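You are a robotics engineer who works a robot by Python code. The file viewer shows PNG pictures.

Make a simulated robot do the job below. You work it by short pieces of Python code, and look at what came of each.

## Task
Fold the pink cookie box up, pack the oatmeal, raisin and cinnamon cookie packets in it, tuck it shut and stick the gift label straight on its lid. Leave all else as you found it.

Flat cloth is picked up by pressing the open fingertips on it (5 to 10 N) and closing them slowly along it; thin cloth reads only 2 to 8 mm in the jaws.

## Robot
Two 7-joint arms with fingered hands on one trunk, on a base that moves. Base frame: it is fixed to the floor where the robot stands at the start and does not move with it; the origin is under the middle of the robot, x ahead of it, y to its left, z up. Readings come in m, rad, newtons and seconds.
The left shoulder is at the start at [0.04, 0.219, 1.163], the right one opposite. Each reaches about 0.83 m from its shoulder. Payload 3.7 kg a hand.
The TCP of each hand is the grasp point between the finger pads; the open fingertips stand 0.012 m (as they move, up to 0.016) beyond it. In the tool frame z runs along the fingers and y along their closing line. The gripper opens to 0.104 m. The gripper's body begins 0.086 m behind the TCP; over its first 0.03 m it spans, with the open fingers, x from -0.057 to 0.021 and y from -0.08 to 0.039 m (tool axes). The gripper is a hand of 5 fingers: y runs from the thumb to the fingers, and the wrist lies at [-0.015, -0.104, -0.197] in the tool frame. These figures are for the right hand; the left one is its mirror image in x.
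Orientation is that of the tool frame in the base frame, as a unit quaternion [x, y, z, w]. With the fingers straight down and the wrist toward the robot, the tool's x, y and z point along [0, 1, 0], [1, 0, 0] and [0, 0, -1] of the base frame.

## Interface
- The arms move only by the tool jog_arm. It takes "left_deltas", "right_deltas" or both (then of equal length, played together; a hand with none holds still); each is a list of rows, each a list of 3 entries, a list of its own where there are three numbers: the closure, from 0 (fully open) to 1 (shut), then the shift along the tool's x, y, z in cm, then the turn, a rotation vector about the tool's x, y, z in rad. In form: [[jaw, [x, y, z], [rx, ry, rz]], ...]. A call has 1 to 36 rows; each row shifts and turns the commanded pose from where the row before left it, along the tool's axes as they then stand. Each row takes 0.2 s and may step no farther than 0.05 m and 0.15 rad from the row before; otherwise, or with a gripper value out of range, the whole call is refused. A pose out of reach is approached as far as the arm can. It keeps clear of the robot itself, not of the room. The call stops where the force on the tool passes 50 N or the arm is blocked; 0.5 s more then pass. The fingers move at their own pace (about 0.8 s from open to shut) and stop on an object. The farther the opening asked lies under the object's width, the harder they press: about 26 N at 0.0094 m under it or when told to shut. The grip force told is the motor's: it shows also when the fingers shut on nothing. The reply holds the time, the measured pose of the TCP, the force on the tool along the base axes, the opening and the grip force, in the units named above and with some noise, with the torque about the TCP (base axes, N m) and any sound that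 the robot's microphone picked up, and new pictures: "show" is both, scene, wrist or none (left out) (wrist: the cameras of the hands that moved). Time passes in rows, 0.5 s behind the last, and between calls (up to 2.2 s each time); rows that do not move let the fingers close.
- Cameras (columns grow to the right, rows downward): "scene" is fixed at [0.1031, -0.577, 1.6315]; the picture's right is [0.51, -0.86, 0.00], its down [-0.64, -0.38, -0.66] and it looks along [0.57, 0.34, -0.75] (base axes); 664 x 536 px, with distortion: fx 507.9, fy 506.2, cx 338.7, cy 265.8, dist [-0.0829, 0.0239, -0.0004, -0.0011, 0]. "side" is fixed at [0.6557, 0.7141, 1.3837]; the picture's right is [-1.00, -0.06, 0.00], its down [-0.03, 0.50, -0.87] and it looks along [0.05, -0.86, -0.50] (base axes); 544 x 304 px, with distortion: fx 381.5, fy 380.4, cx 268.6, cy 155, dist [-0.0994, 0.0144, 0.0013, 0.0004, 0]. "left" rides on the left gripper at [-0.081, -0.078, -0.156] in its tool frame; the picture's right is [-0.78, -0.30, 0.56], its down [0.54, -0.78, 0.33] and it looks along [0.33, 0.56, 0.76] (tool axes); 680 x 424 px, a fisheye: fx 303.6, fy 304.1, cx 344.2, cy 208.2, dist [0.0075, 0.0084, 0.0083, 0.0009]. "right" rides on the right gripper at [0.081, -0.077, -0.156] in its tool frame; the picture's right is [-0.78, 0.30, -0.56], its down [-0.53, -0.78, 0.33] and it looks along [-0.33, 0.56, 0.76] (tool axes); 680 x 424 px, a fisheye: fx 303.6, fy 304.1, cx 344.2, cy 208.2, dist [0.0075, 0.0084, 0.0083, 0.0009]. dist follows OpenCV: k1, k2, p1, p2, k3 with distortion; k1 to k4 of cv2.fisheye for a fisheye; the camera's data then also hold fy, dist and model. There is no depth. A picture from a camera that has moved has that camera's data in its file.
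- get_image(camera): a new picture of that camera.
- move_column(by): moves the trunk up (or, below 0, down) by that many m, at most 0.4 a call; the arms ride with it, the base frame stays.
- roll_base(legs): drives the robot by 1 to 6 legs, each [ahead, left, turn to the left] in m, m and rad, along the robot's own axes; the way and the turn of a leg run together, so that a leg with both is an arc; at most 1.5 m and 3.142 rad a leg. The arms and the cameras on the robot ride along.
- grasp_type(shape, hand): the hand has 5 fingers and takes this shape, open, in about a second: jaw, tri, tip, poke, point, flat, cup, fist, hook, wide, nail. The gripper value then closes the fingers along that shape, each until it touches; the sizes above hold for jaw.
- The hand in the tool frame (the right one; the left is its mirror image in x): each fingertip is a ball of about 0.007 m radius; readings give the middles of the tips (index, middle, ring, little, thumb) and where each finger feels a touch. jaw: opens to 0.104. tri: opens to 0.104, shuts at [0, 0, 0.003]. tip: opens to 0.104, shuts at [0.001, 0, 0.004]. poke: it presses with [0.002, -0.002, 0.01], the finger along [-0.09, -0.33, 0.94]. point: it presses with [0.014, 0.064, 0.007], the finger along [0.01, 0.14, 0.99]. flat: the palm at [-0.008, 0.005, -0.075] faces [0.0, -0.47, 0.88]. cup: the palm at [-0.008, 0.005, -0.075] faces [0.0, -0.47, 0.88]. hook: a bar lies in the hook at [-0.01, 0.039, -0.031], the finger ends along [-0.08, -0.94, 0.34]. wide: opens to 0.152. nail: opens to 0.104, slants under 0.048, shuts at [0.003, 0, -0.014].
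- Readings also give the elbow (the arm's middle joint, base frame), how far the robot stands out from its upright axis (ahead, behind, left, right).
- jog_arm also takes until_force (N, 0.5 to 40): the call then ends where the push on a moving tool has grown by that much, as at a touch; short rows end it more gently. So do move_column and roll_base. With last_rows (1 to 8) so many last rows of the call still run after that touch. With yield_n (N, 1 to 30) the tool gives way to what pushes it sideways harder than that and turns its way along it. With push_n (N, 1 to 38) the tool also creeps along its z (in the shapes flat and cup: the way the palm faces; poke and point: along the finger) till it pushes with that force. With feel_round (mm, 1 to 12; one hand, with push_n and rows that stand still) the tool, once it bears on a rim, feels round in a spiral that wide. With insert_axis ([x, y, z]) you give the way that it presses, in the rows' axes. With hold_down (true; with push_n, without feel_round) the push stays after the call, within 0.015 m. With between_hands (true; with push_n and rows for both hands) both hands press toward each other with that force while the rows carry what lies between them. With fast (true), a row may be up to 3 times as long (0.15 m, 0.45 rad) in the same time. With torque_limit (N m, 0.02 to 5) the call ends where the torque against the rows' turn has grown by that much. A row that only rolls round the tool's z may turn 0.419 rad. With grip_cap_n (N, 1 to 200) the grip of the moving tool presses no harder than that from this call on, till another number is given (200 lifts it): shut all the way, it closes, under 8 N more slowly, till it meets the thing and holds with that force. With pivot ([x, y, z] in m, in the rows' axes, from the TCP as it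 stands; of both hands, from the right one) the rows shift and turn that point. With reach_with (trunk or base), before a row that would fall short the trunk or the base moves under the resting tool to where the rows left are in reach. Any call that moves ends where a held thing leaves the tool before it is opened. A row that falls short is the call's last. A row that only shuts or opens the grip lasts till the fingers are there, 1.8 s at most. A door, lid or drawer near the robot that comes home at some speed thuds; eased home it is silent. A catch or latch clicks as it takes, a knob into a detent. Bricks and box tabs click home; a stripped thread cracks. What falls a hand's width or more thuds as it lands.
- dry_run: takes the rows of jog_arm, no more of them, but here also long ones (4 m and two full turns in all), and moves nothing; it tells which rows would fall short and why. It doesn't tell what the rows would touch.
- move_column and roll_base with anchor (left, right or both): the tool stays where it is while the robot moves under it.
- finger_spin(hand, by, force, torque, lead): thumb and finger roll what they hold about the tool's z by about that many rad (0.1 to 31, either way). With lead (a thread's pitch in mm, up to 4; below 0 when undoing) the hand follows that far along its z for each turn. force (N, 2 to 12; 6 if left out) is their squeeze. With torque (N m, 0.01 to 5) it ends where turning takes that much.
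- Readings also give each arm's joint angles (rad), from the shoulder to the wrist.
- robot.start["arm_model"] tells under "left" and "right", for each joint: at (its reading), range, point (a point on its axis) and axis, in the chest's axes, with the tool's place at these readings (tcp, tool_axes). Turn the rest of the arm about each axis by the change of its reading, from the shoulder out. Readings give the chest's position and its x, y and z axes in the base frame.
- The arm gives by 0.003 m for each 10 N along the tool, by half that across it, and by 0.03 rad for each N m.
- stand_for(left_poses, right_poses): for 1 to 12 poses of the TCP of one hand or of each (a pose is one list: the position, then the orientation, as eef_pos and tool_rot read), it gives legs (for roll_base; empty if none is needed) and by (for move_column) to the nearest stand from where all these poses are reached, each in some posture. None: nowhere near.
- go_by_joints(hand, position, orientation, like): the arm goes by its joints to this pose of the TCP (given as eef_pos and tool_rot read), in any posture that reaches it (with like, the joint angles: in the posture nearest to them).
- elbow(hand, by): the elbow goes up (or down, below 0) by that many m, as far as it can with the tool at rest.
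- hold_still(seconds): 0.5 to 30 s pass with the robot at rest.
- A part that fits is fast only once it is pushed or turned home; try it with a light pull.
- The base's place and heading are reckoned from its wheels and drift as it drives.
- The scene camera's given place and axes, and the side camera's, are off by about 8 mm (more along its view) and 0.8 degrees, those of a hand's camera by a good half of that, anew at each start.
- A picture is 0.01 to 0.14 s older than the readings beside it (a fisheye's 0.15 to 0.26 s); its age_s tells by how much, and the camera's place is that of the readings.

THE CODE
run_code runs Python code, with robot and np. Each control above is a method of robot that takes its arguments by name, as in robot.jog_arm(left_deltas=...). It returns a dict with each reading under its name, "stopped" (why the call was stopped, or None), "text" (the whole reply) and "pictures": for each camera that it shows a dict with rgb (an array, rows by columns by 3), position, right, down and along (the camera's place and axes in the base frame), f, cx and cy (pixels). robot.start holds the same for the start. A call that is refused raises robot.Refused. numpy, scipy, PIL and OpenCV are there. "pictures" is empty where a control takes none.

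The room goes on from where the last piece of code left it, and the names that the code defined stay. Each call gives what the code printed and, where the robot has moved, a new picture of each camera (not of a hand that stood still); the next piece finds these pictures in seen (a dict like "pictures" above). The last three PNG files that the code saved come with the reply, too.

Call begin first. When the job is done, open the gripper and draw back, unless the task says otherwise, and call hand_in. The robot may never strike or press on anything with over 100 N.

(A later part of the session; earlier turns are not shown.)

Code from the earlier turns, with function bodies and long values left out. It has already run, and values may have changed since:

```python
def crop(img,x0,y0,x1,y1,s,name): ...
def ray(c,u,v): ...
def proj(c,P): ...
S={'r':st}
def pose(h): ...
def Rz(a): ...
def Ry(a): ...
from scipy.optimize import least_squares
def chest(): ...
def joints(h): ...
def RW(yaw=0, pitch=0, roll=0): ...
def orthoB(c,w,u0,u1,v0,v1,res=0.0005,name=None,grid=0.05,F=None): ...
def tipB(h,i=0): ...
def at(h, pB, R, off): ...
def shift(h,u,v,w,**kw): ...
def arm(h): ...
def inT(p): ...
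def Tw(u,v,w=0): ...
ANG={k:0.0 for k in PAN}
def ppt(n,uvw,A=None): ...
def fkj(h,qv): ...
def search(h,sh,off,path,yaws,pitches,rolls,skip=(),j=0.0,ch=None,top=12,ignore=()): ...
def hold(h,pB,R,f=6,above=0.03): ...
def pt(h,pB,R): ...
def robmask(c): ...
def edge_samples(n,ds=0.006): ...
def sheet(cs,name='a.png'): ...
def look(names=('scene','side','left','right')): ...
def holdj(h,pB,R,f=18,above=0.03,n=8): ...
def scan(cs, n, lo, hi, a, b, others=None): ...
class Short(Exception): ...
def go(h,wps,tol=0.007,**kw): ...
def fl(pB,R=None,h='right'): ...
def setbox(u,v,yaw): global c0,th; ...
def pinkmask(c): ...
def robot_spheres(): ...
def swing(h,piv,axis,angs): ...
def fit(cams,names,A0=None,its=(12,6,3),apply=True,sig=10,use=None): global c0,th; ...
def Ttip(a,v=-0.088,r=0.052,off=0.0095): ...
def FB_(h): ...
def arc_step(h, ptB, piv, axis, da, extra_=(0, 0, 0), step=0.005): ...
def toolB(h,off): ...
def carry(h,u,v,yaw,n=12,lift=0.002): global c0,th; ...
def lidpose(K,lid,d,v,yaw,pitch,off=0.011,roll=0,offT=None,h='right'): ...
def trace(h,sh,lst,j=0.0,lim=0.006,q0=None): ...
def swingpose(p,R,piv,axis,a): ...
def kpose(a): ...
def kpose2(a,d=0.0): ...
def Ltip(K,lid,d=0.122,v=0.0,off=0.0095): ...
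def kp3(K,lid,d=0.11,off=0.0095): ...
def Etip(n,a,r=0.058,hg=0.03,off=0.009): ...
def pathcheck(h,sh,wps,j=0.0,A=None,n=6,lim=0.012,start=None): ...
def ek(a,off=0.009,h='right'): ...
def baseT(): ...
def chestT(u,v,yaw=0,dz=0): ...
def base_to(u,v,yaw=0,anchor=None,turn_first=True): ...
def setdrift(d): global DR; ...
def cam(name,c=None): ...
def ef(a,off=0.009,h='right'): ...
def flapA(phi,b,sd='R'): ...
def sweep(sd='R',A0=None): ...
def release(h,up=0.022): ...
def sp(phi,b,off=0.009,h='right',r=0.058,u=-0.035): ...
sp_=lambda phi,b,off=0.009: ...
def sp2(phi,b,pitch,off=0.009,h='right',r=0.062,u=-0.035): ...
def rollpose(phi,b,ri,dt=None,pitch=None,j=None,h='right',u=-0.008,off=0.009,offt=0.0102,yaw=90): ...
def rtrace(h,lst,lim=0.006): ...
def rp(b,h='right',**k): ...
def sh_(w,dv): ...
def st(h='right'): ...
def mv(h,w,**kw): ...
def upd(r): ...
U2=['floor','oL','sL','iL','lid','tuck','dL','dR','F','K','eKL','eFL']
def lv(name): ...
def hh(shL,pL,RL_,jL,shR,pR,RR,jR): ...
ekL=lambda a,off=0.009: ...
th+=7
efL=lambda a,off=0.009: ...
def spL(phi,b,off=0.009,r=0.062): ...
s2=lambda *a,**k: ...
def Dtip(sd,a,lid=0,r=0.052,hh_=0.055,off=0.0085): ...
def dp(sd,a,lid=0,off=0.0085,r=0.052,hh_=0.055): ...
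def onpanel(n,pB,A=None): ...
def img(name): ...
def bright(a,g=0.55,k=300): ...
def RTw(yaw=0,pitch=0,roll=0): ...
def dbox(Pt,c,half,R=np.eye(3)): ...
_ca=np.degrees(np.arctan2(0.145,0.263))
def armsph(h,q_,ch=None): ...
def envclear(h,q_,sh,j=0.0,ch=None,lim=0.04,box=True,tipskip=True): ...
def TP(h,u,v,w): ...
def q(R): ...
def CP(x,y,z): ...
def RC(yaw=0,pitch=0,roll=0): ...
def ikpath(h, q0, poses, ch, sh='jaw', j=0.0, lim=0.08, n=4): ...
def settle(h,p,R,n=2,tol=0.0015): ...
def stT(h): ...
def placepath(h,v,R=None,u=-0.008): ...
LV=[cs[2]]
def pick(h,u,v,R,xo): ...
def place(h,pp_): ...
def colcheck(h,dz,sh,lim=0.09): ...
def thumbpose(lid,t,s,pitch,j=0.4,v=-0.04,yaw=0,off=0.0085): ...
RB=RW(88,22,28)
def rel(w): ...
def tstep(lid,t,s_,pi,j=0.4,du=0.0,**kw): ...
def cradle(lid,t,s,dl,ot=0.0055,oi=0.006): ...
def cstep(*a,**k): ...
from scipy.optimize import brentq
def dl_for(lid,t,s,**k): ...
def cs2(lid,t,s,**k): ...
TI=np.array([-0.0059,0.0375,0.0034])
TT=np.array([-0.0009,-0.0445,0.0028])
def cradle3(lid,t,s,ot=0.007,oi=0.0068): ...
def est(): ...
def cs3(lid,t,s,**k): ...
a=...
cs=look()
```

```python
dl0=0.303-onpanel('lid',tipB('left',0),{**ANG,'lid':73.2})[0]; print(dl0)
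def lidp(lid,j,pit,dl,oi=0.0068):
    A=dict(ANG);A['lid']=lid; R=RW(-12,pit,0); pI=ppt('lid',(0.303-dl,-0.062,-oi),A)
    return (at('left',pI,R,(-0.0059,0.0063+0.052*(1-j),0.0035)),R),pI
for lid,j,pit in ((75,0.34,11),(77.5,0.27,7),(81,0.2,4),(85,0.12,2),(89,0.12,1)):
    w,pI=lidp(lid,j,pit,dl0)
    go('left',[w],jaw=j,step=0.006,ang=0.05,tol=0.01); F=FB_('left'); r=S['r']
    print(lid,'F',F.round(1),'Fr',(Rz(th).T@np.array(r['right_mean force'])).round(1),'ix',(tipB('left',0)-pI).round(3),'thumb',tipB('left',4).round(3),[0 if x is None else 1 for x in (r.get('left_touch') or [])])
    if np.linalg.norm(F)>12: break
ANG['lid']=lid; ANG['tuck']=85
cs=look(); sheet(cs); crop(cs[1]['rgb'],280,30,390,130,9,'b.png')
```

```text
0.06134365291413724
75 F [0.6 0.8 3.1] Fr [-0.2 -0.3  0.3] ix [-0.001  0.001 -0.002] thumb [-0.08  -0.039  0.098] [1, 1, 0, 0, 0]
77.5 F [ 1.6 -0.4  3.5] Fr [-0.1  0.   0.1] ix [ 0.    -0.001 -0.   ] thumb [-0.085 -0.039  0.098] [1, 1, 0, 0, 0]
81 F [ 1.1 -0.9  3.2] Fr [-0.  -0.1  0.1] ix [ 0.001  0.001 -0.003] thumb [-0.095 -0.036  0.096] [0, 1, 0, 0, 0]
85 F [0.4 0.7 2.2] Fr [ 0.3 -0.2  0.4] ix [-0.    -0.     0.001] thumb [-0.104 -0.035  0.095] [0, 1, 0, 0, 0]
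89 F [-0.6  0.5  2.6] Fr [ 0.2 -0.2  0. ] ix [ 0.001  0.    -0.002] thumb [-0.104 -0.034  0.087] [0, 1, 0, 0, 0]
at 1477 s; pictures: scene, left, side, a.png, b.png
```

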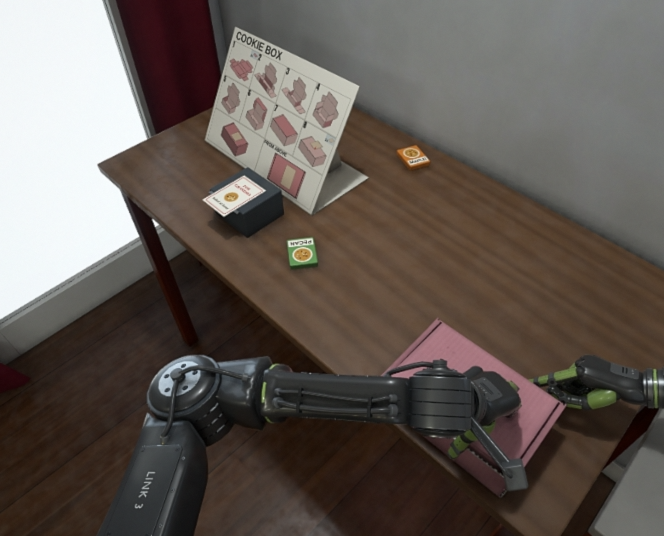

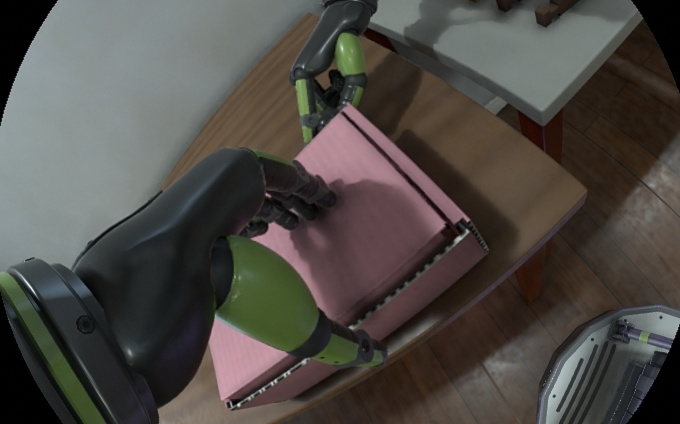

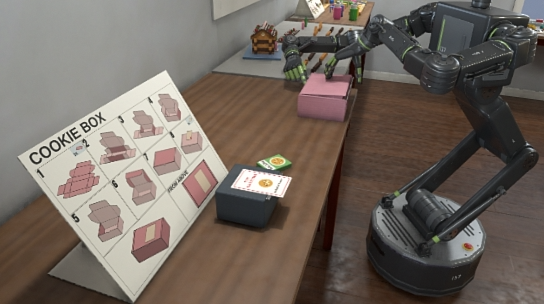

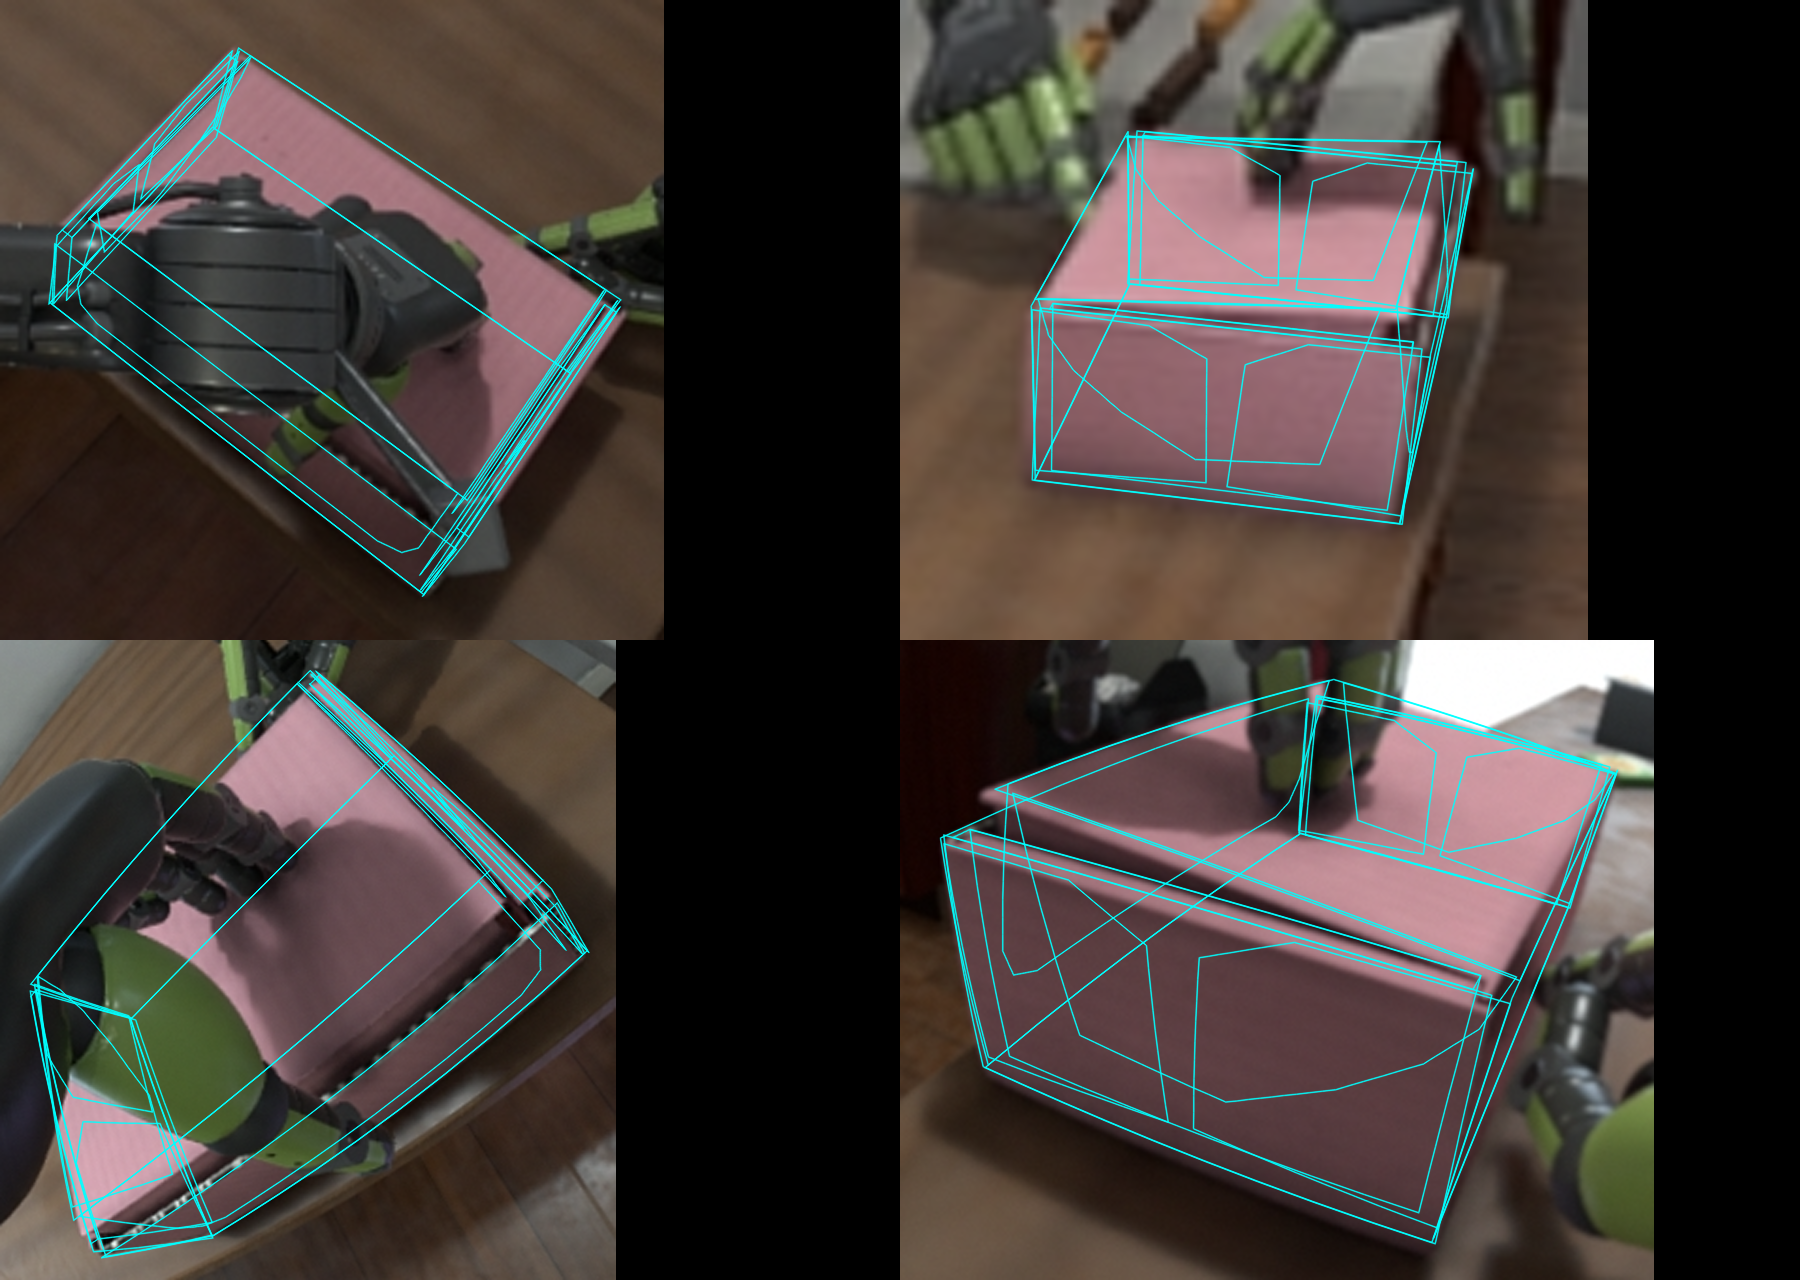

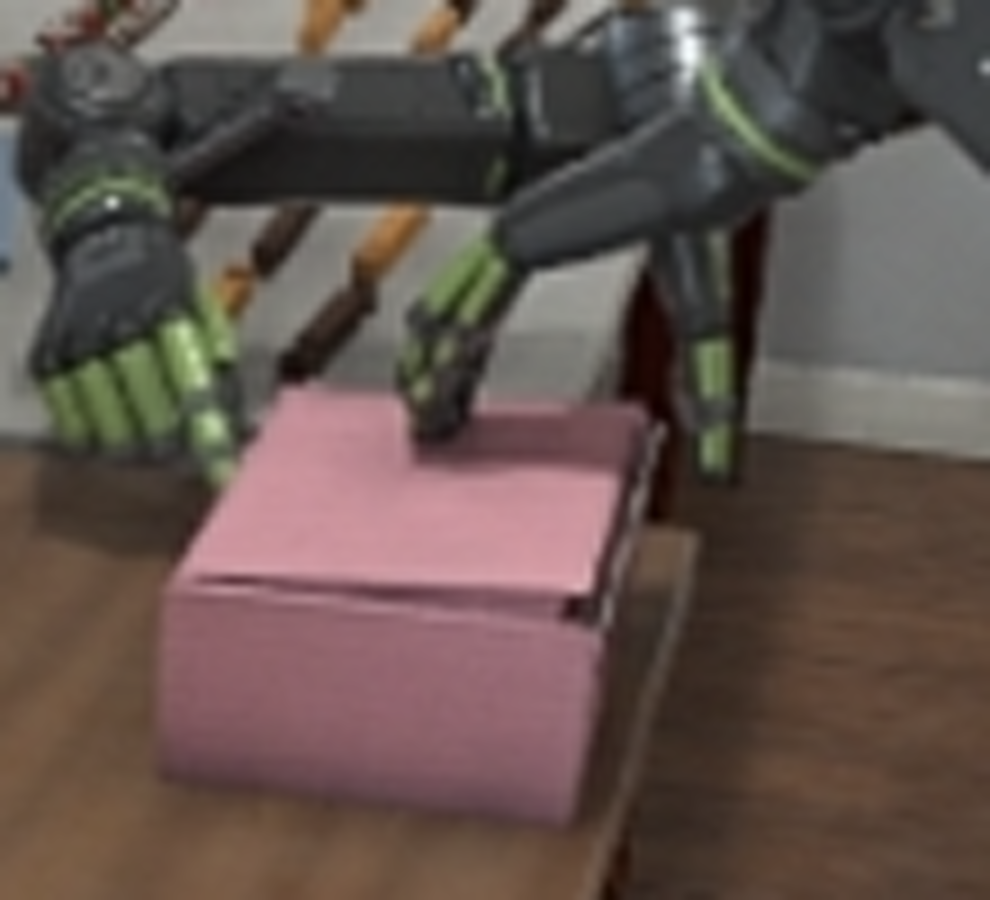

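```python
for k in range(7):
    shift('left',0,0,-0.002,quiet=True,step=0.002); F=FB_('left'); print(F.round(1),tipB('left',1).round(4))
    if F[2]>6.5: break
cs=look(); crop(cs[1]['rgb'],280,30,390,130,9,'b.png'); crop(cs[3]['rgb'],80,80,400,300,4,'c.png')
shift('left',0,0,0.04,quiet=True,step=0.005); st('left')
cs=look(); a_=crop(cs[1]['rgb'],280,30,390,130,9,'d.png')
```

```text
[-0.7 -0.6  2.3] [ 0.0016 -0.0462  0.0878]
[-0.3 -0.3  1.6] [ 0.002  -0.0478  0.0869]
[-0.4 -0.1  2. ] [ 0.0018 -0.0445  0.0838]
[-0.1  0.3  2.2] [ 0.0007 -0.0454  0.0819]
[-0.5 -0.1  5.1] [ 0.0026 -0.0461  0.0833]
[-0.5 -0.   7.5] [ 0.0037 -0.0461  0.0826]
F [ 0.  -0.1 -0.1] gap 0.0915 gf 0.0 tcp [-0.0526 -0.0447  0.1207] touch []
at 1487 s; pictures: scene, left, side, b.png, c.png, d.png
```

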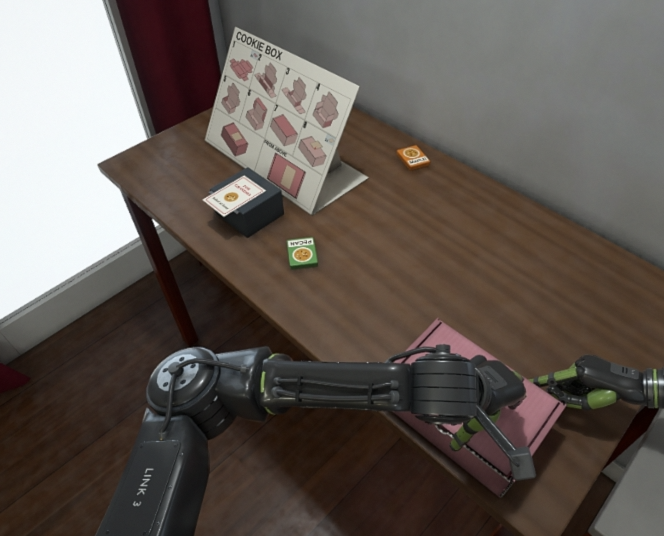

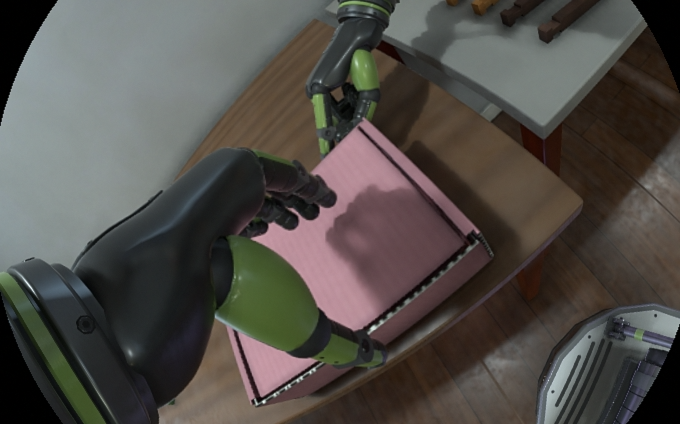

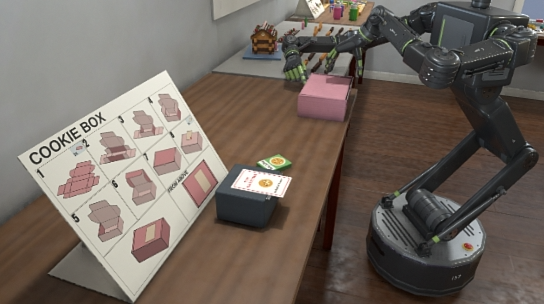

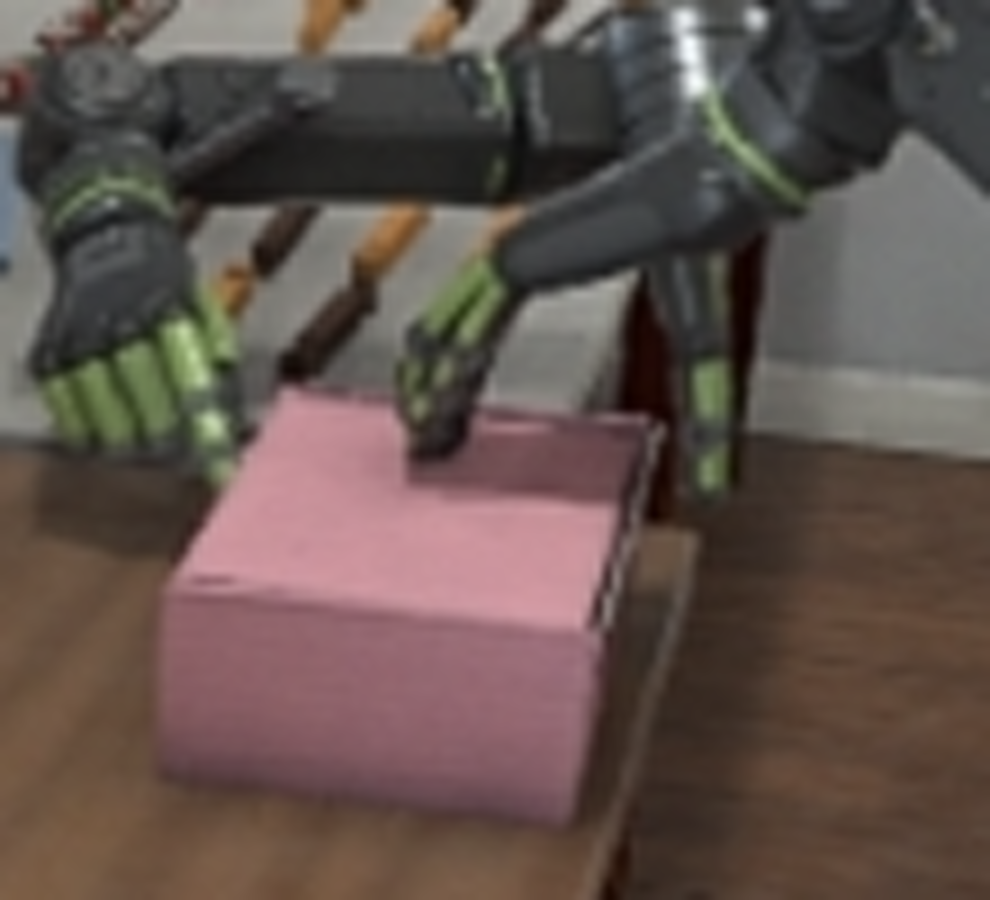

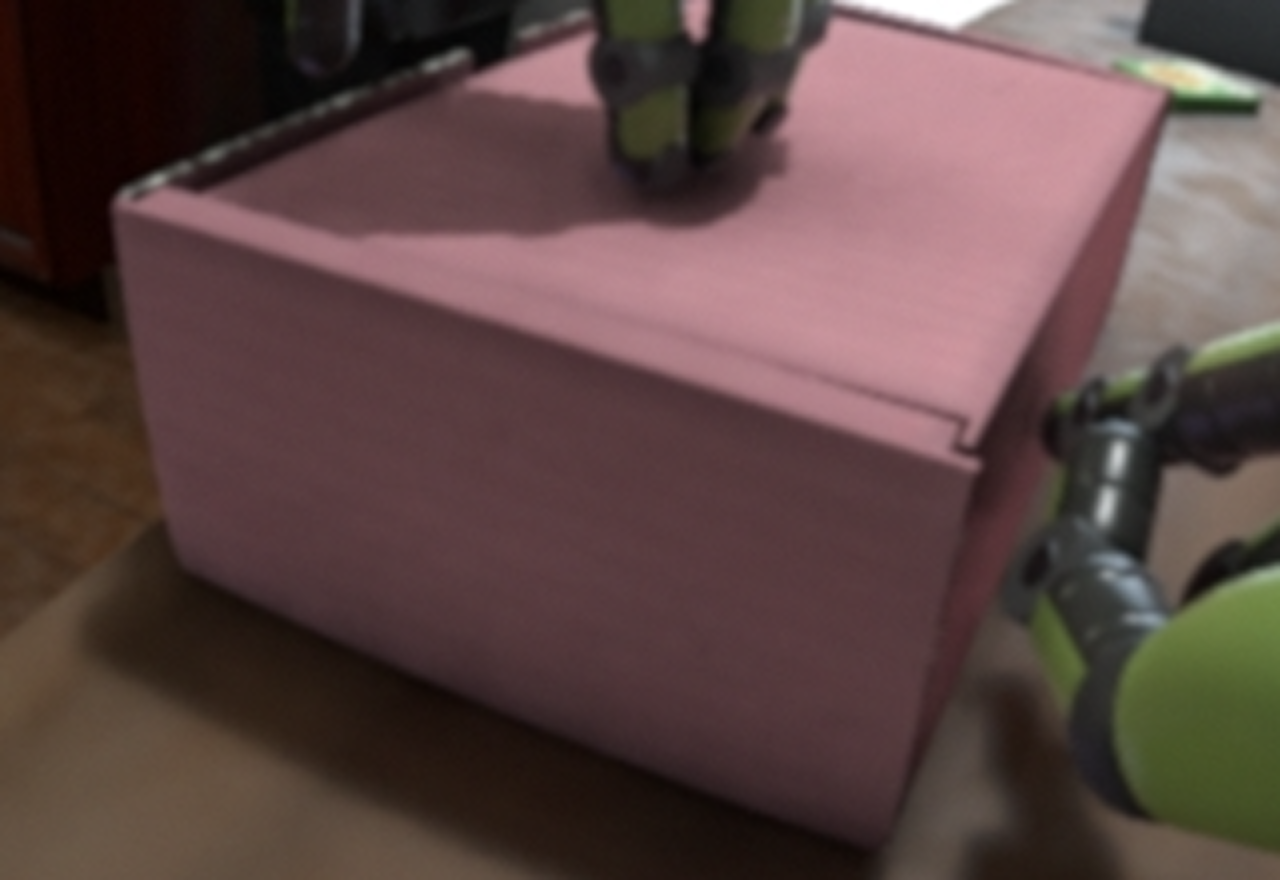

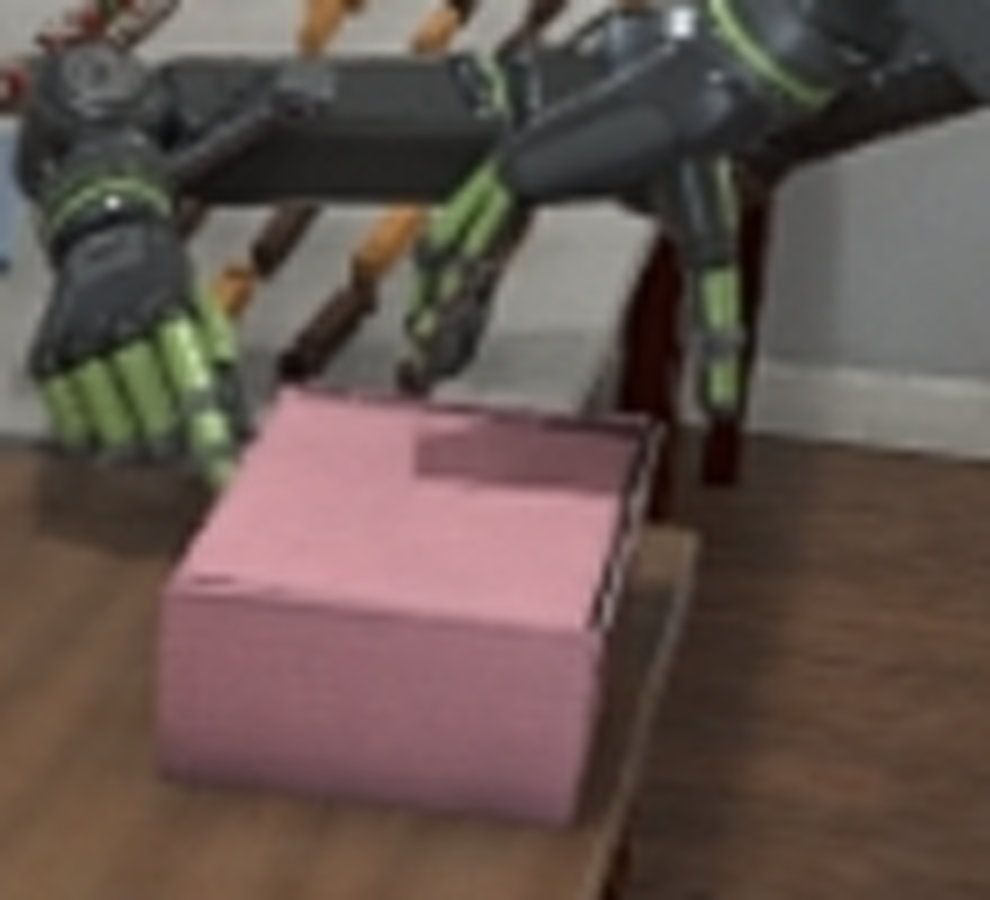

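```python
ANG['lid']=95.3; ANG['tuck']=82; ANG['dL']=89; ANG['dR']=90
wr=[pt('right',(0.115,-0.06,0.055),RB),pt('right',(0.115,-0.21,0.12),RB)]
go('right',wr,tol=0.012)
shift('left',-0.03,0.03,0.06,quiet=True)
base_to(-0.88,-0.29,30)
cs=look(); fit(cs[:2],['u','v','yaw'],use=U2); fit(cs[:2],['u','v','yaw'],use=U2)
crop(cs[0]['rgb'],360,300,590,510,5,'b.png')
def cardview(c,name,res=0.0003):
    n_=Ry(_ca)@np.array([0,0,1.]); 
    F_=lambda a,b,w: Tw(0.087+a*n_[0],b,a*n_[2])
    return orthoB(c,0,0,0.30,0.42,0.87,res,name,None,F=F_)
cardview(LV[3],'c.png')
uv=proj(LV[2],Tw(0.13,0.53,0.08))[0]
```

```text
base [-0.872 -0.292 29.979] None
fit u=1.9(0.2) v=0.7(0.3) yaw=-0.5(0.2) n 558 med 0.55
box in table frame [-0.0759 -0.0907  0.    ] 1.59
fit u=-0.0(0.2) v=-0.0(0.3) yaw=-0.0(0.2) n 559 med 0.55
box in table frame [-0.0759 -0.0908  0.    ] 1.58
at 1494 s; pictures: scene, right, left, side, b.png, c.png
```

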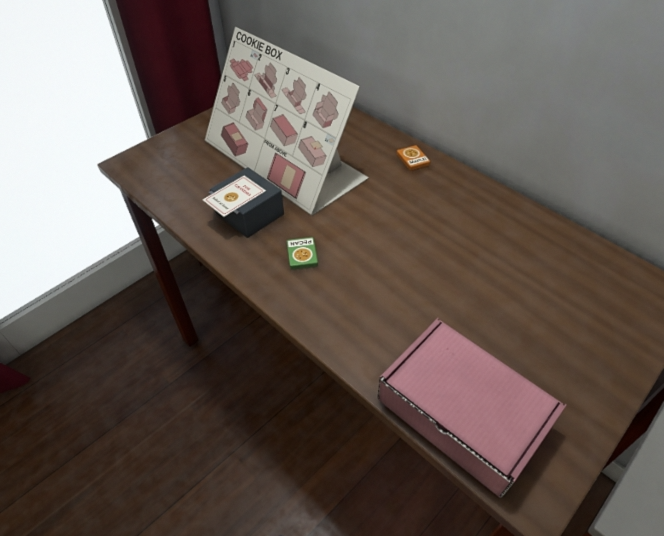

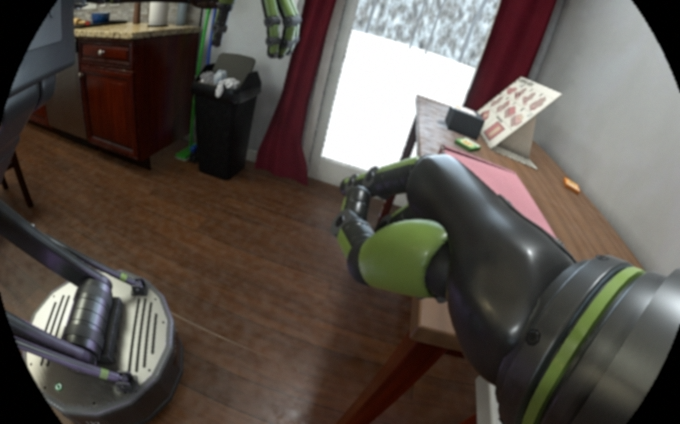

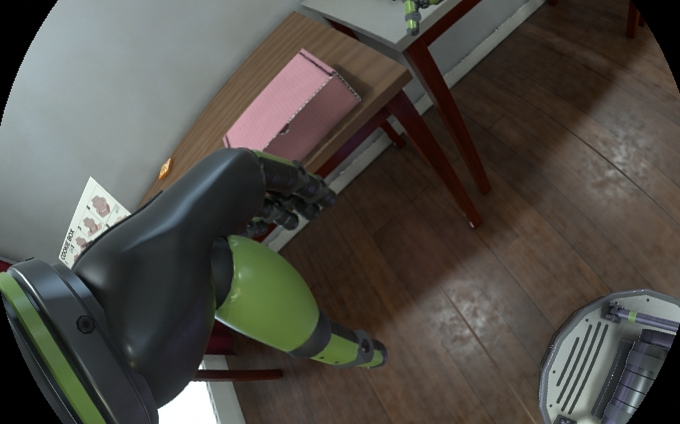

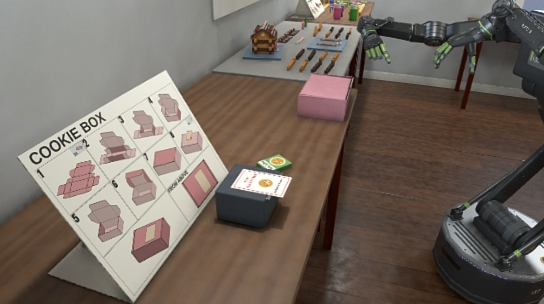

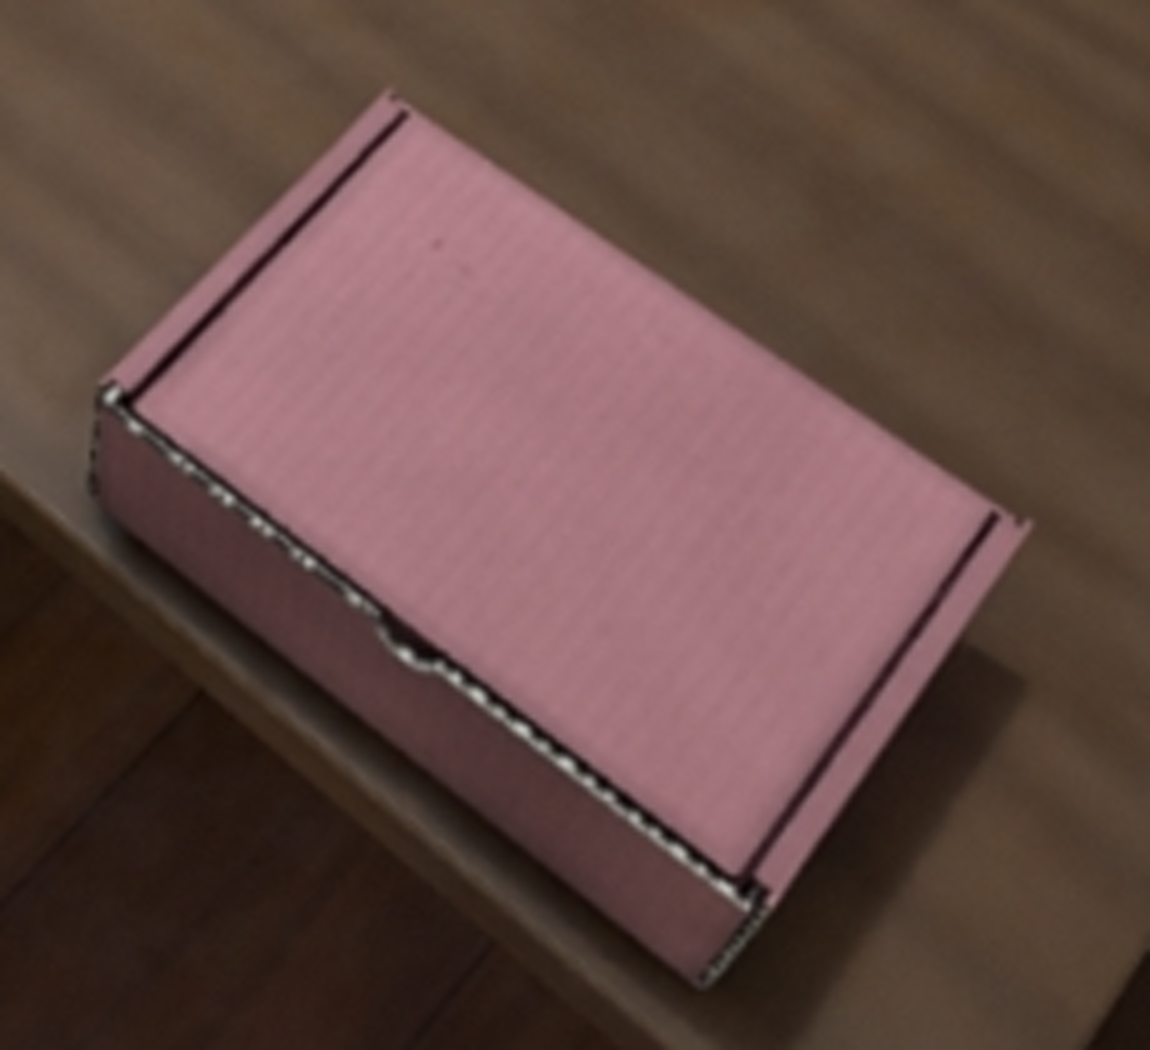

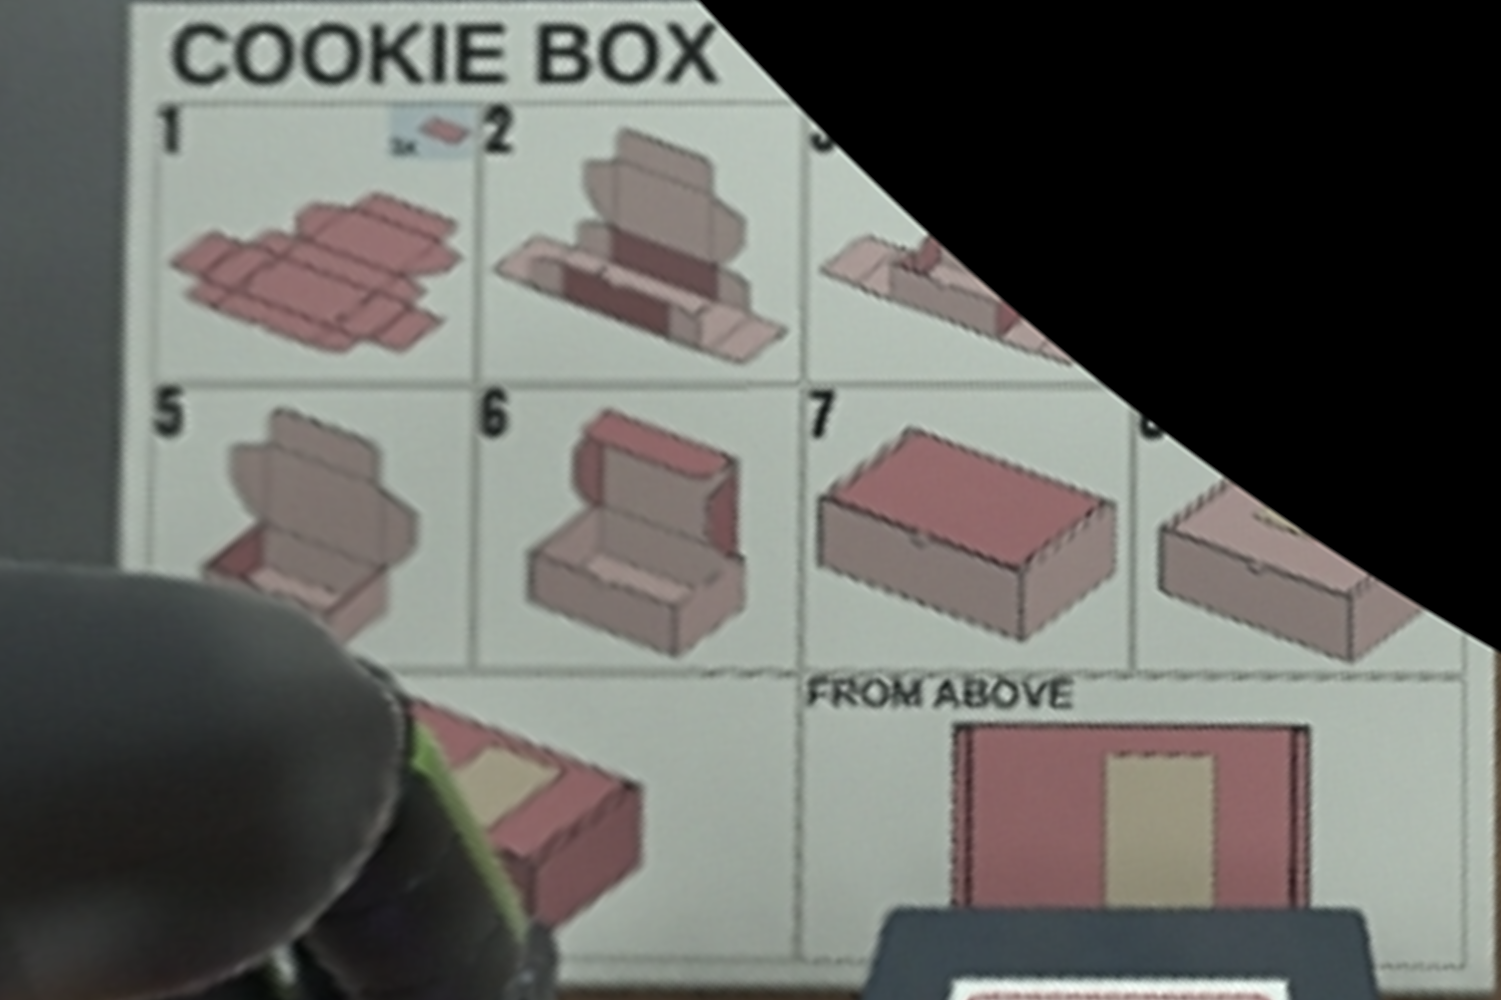

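```python
obs={'FL':[(0,528,88),(1,496,97),(2,488,134),(3,376,129)],'FR':[(0,655,82),(1,632,83),(2,582,117),(3,440,92)],'NL':[(0,530,299),(1,496,344),(2,507,288),(3,414,224)],'NR':[(2,623,274),(3,497,180)]}
def triN(lst):
    Am=np.zeros((3,3));bm=np.zeros(3)
    for c,x,y in lst:
        o_,d_=ray(c,x,y); d_=d_/np.linalg.norm(d_); M=np.eye(3)-np.outer(d_,d_); Am+=M; bm+=M@o_
    X_=np.linalg.solve(Am,bm); return X_,[np.round(proj(c,X_)[0]-[x,y],1).tolist() for c,x,y in lst]
for k,v in obs.items():
    X_,e=triN([(LV[i],x,y) for i,x,y in v]); print(k,inT(X_).round(4),e)
crop(cs[1]['rgb'],205,155,305,235,12,'b.png')
```

```text
FL [0.0279 0.5676 0.0672] [[-0.7, -1.0], [-0.9, -2.4], [0.3, 1.8], [0.9, 0.1]]
FR [0.0265 0.4904 0.0664] [[-3.4, -0.2], [5.2, -1.7], [-1.3, 1.3], [0.4, -0.3]]
NL [-0.0917  0.5678  0.0741] [[0.9, -1.4], [-1.7, -0.2], [0.0, 1.4], [0.4, -0.4]]
NR [-0.0919  0.4922  0.0736] [[-0.6, 0.6], [0.3, -0.6]]
at 1494 s; pictures: b.png
```

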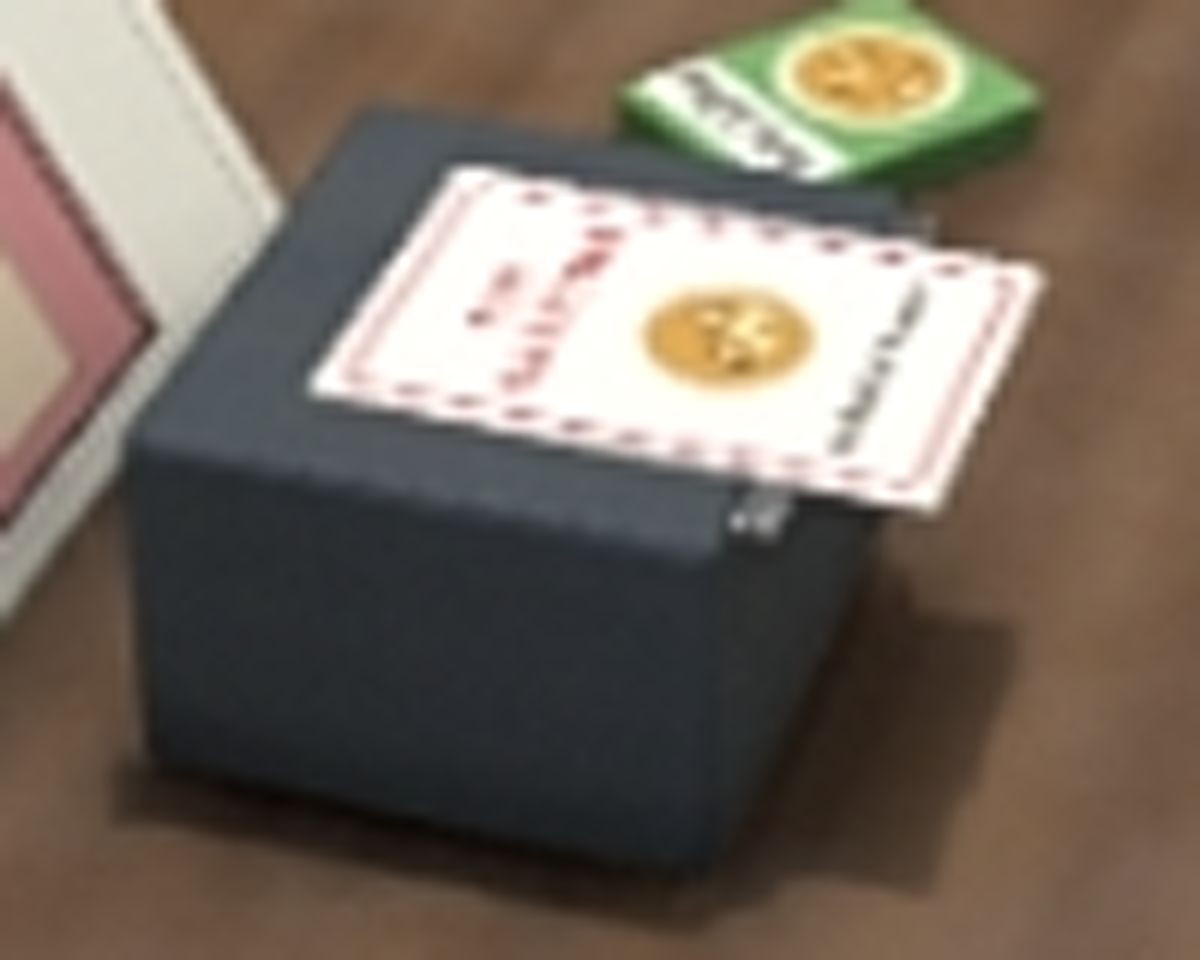

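```python
wr=[(CP(0.48,-0.36,-0.12),RC(30,10,15)),(CP(0.39,-0.42,-0.09),RC(-10,0,0))]
for o in ikpath('right',joints('right'),wr,chest(),'point',lim=0.08): print(o)
go('right',wr,tol=0.015); arm('right')
go('left',[(CP(0.44,0.20,-0.07),RC(0,5,0))],tol=0.015); arm('left')
base_to(-0.87,-0.29,2); base_to(-0.87,0.42,2); base_to(-0.68,0.42,2)
print(envclear('right',joints('right'),'point',0,None,0.15))
wp=[(TP('left',-0.04,0.62,0.19),RTw(10,10,0))]
for o in ikpath('left',joints('left'),wp,chest(),j=0.1,lim=0.1): print(o)
go('left',wp,tol=0.012)
c=look(('left',))[0]; CV=c; cardview(c,'c.png',0.00025)
```

```text
(0.0003, array([ 0.85,  1.3 , -0.54,  1.63,  1.88, -1.18, -0.27]), {})
(0.0003, array([ 0.81,  1.71, -0.5 ,  2.12,  1.43, -1.27,  0.68]), {})
right q [ 0.798  1.723 -0.478  2.136  1.429 -1.274  0.702] elbowB [-0.529 -0.639  0.31 ] wristB [-0.359 -0.41   0.378]
left q [ 1.515  0.977 -1.037  2.253  1.15  -1.703  1.133] elbowB [-0.824  0.346  0.27 ] wristB [-0.63   0.16   0.388]
base [-0.876 -0.293  1.79 ] None
base [-0.87   0.388  2.076] None
base [-0.684  0.419  2.191] None
{'F': ('i2', 115), 'lid': ('i2', 126), 'tuck': ('i2', 126), 'oL': ('i2', 116), 'iL': ('i2', 118), 'dL': ('i2', 130)}
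(0.0002, array([ 1.53,  0.53, -1.19,  1.38,  0.81, -1.41,  0.9 ]), {'disp': ('t2', 96), 'label': ('t2', 99)})
at 1510 s; pictures: scene, right, left, side, c.png
```

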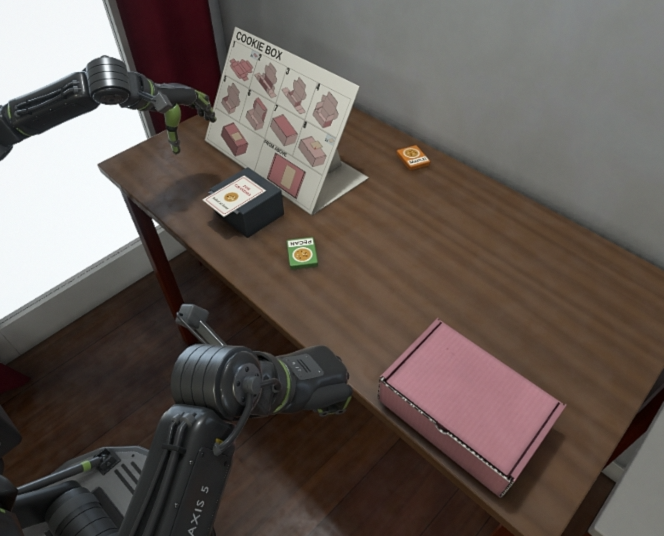

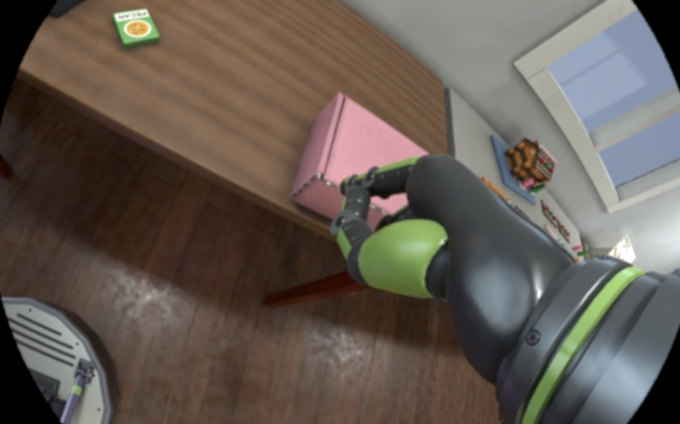

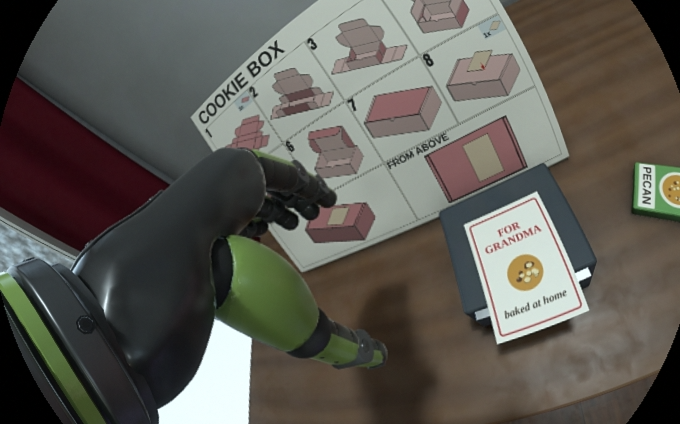

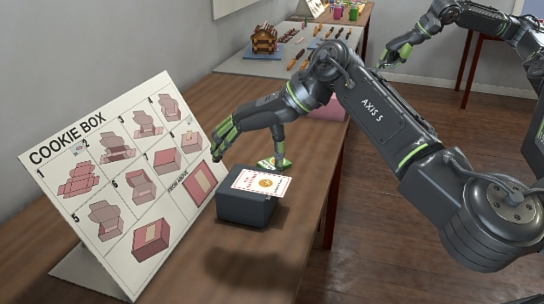

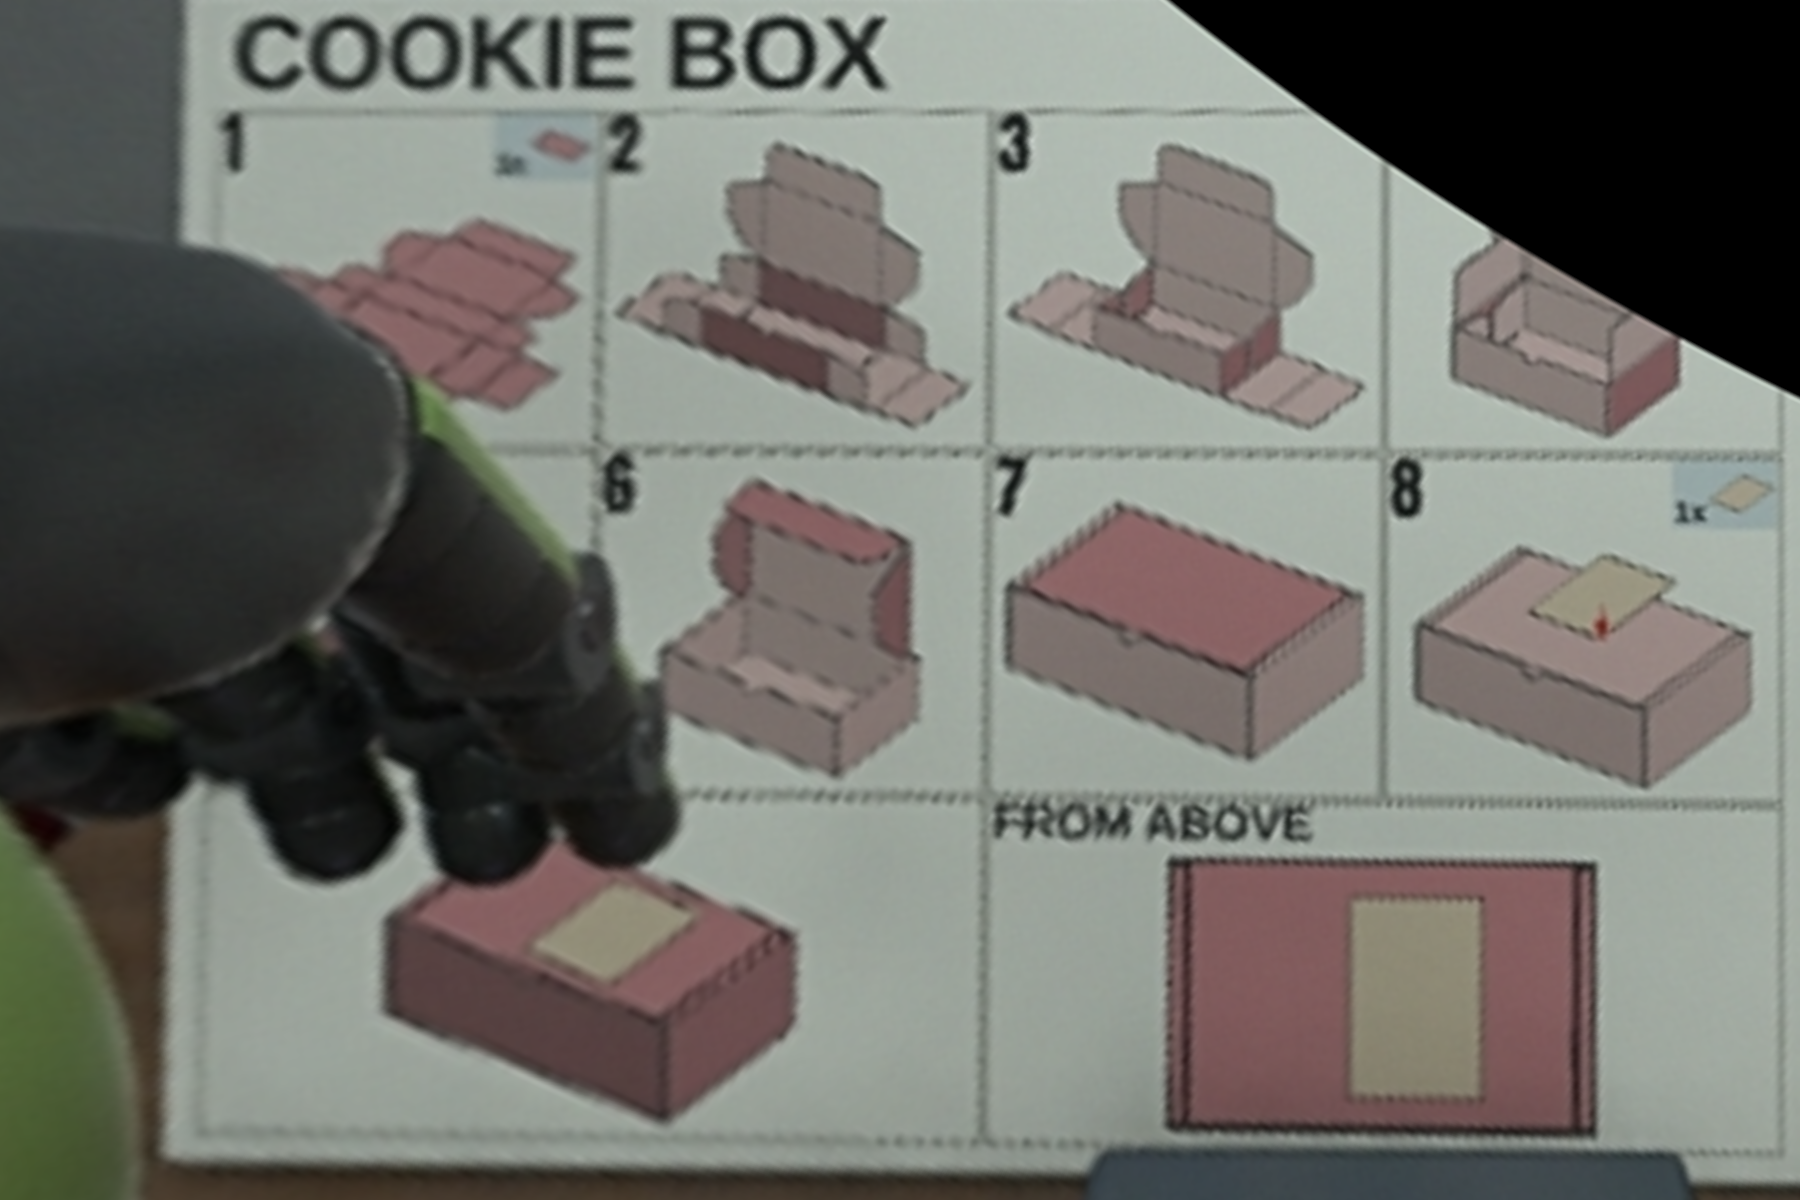

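```python
cs=look()
stT('left')
print(baseT())
sheet(cs)
```

```text
F [-0.11 -0.35  0.13] gap 0.0915 gf 0.1 tcpT [-0.042   0.6199  0.1914] touch []
(np.float64(-0.6843485227821146), np.float64(0.4190052355860433), np.float64(2.1909414067894897))
at 1511 s; pictures: scene, side, a.png
```

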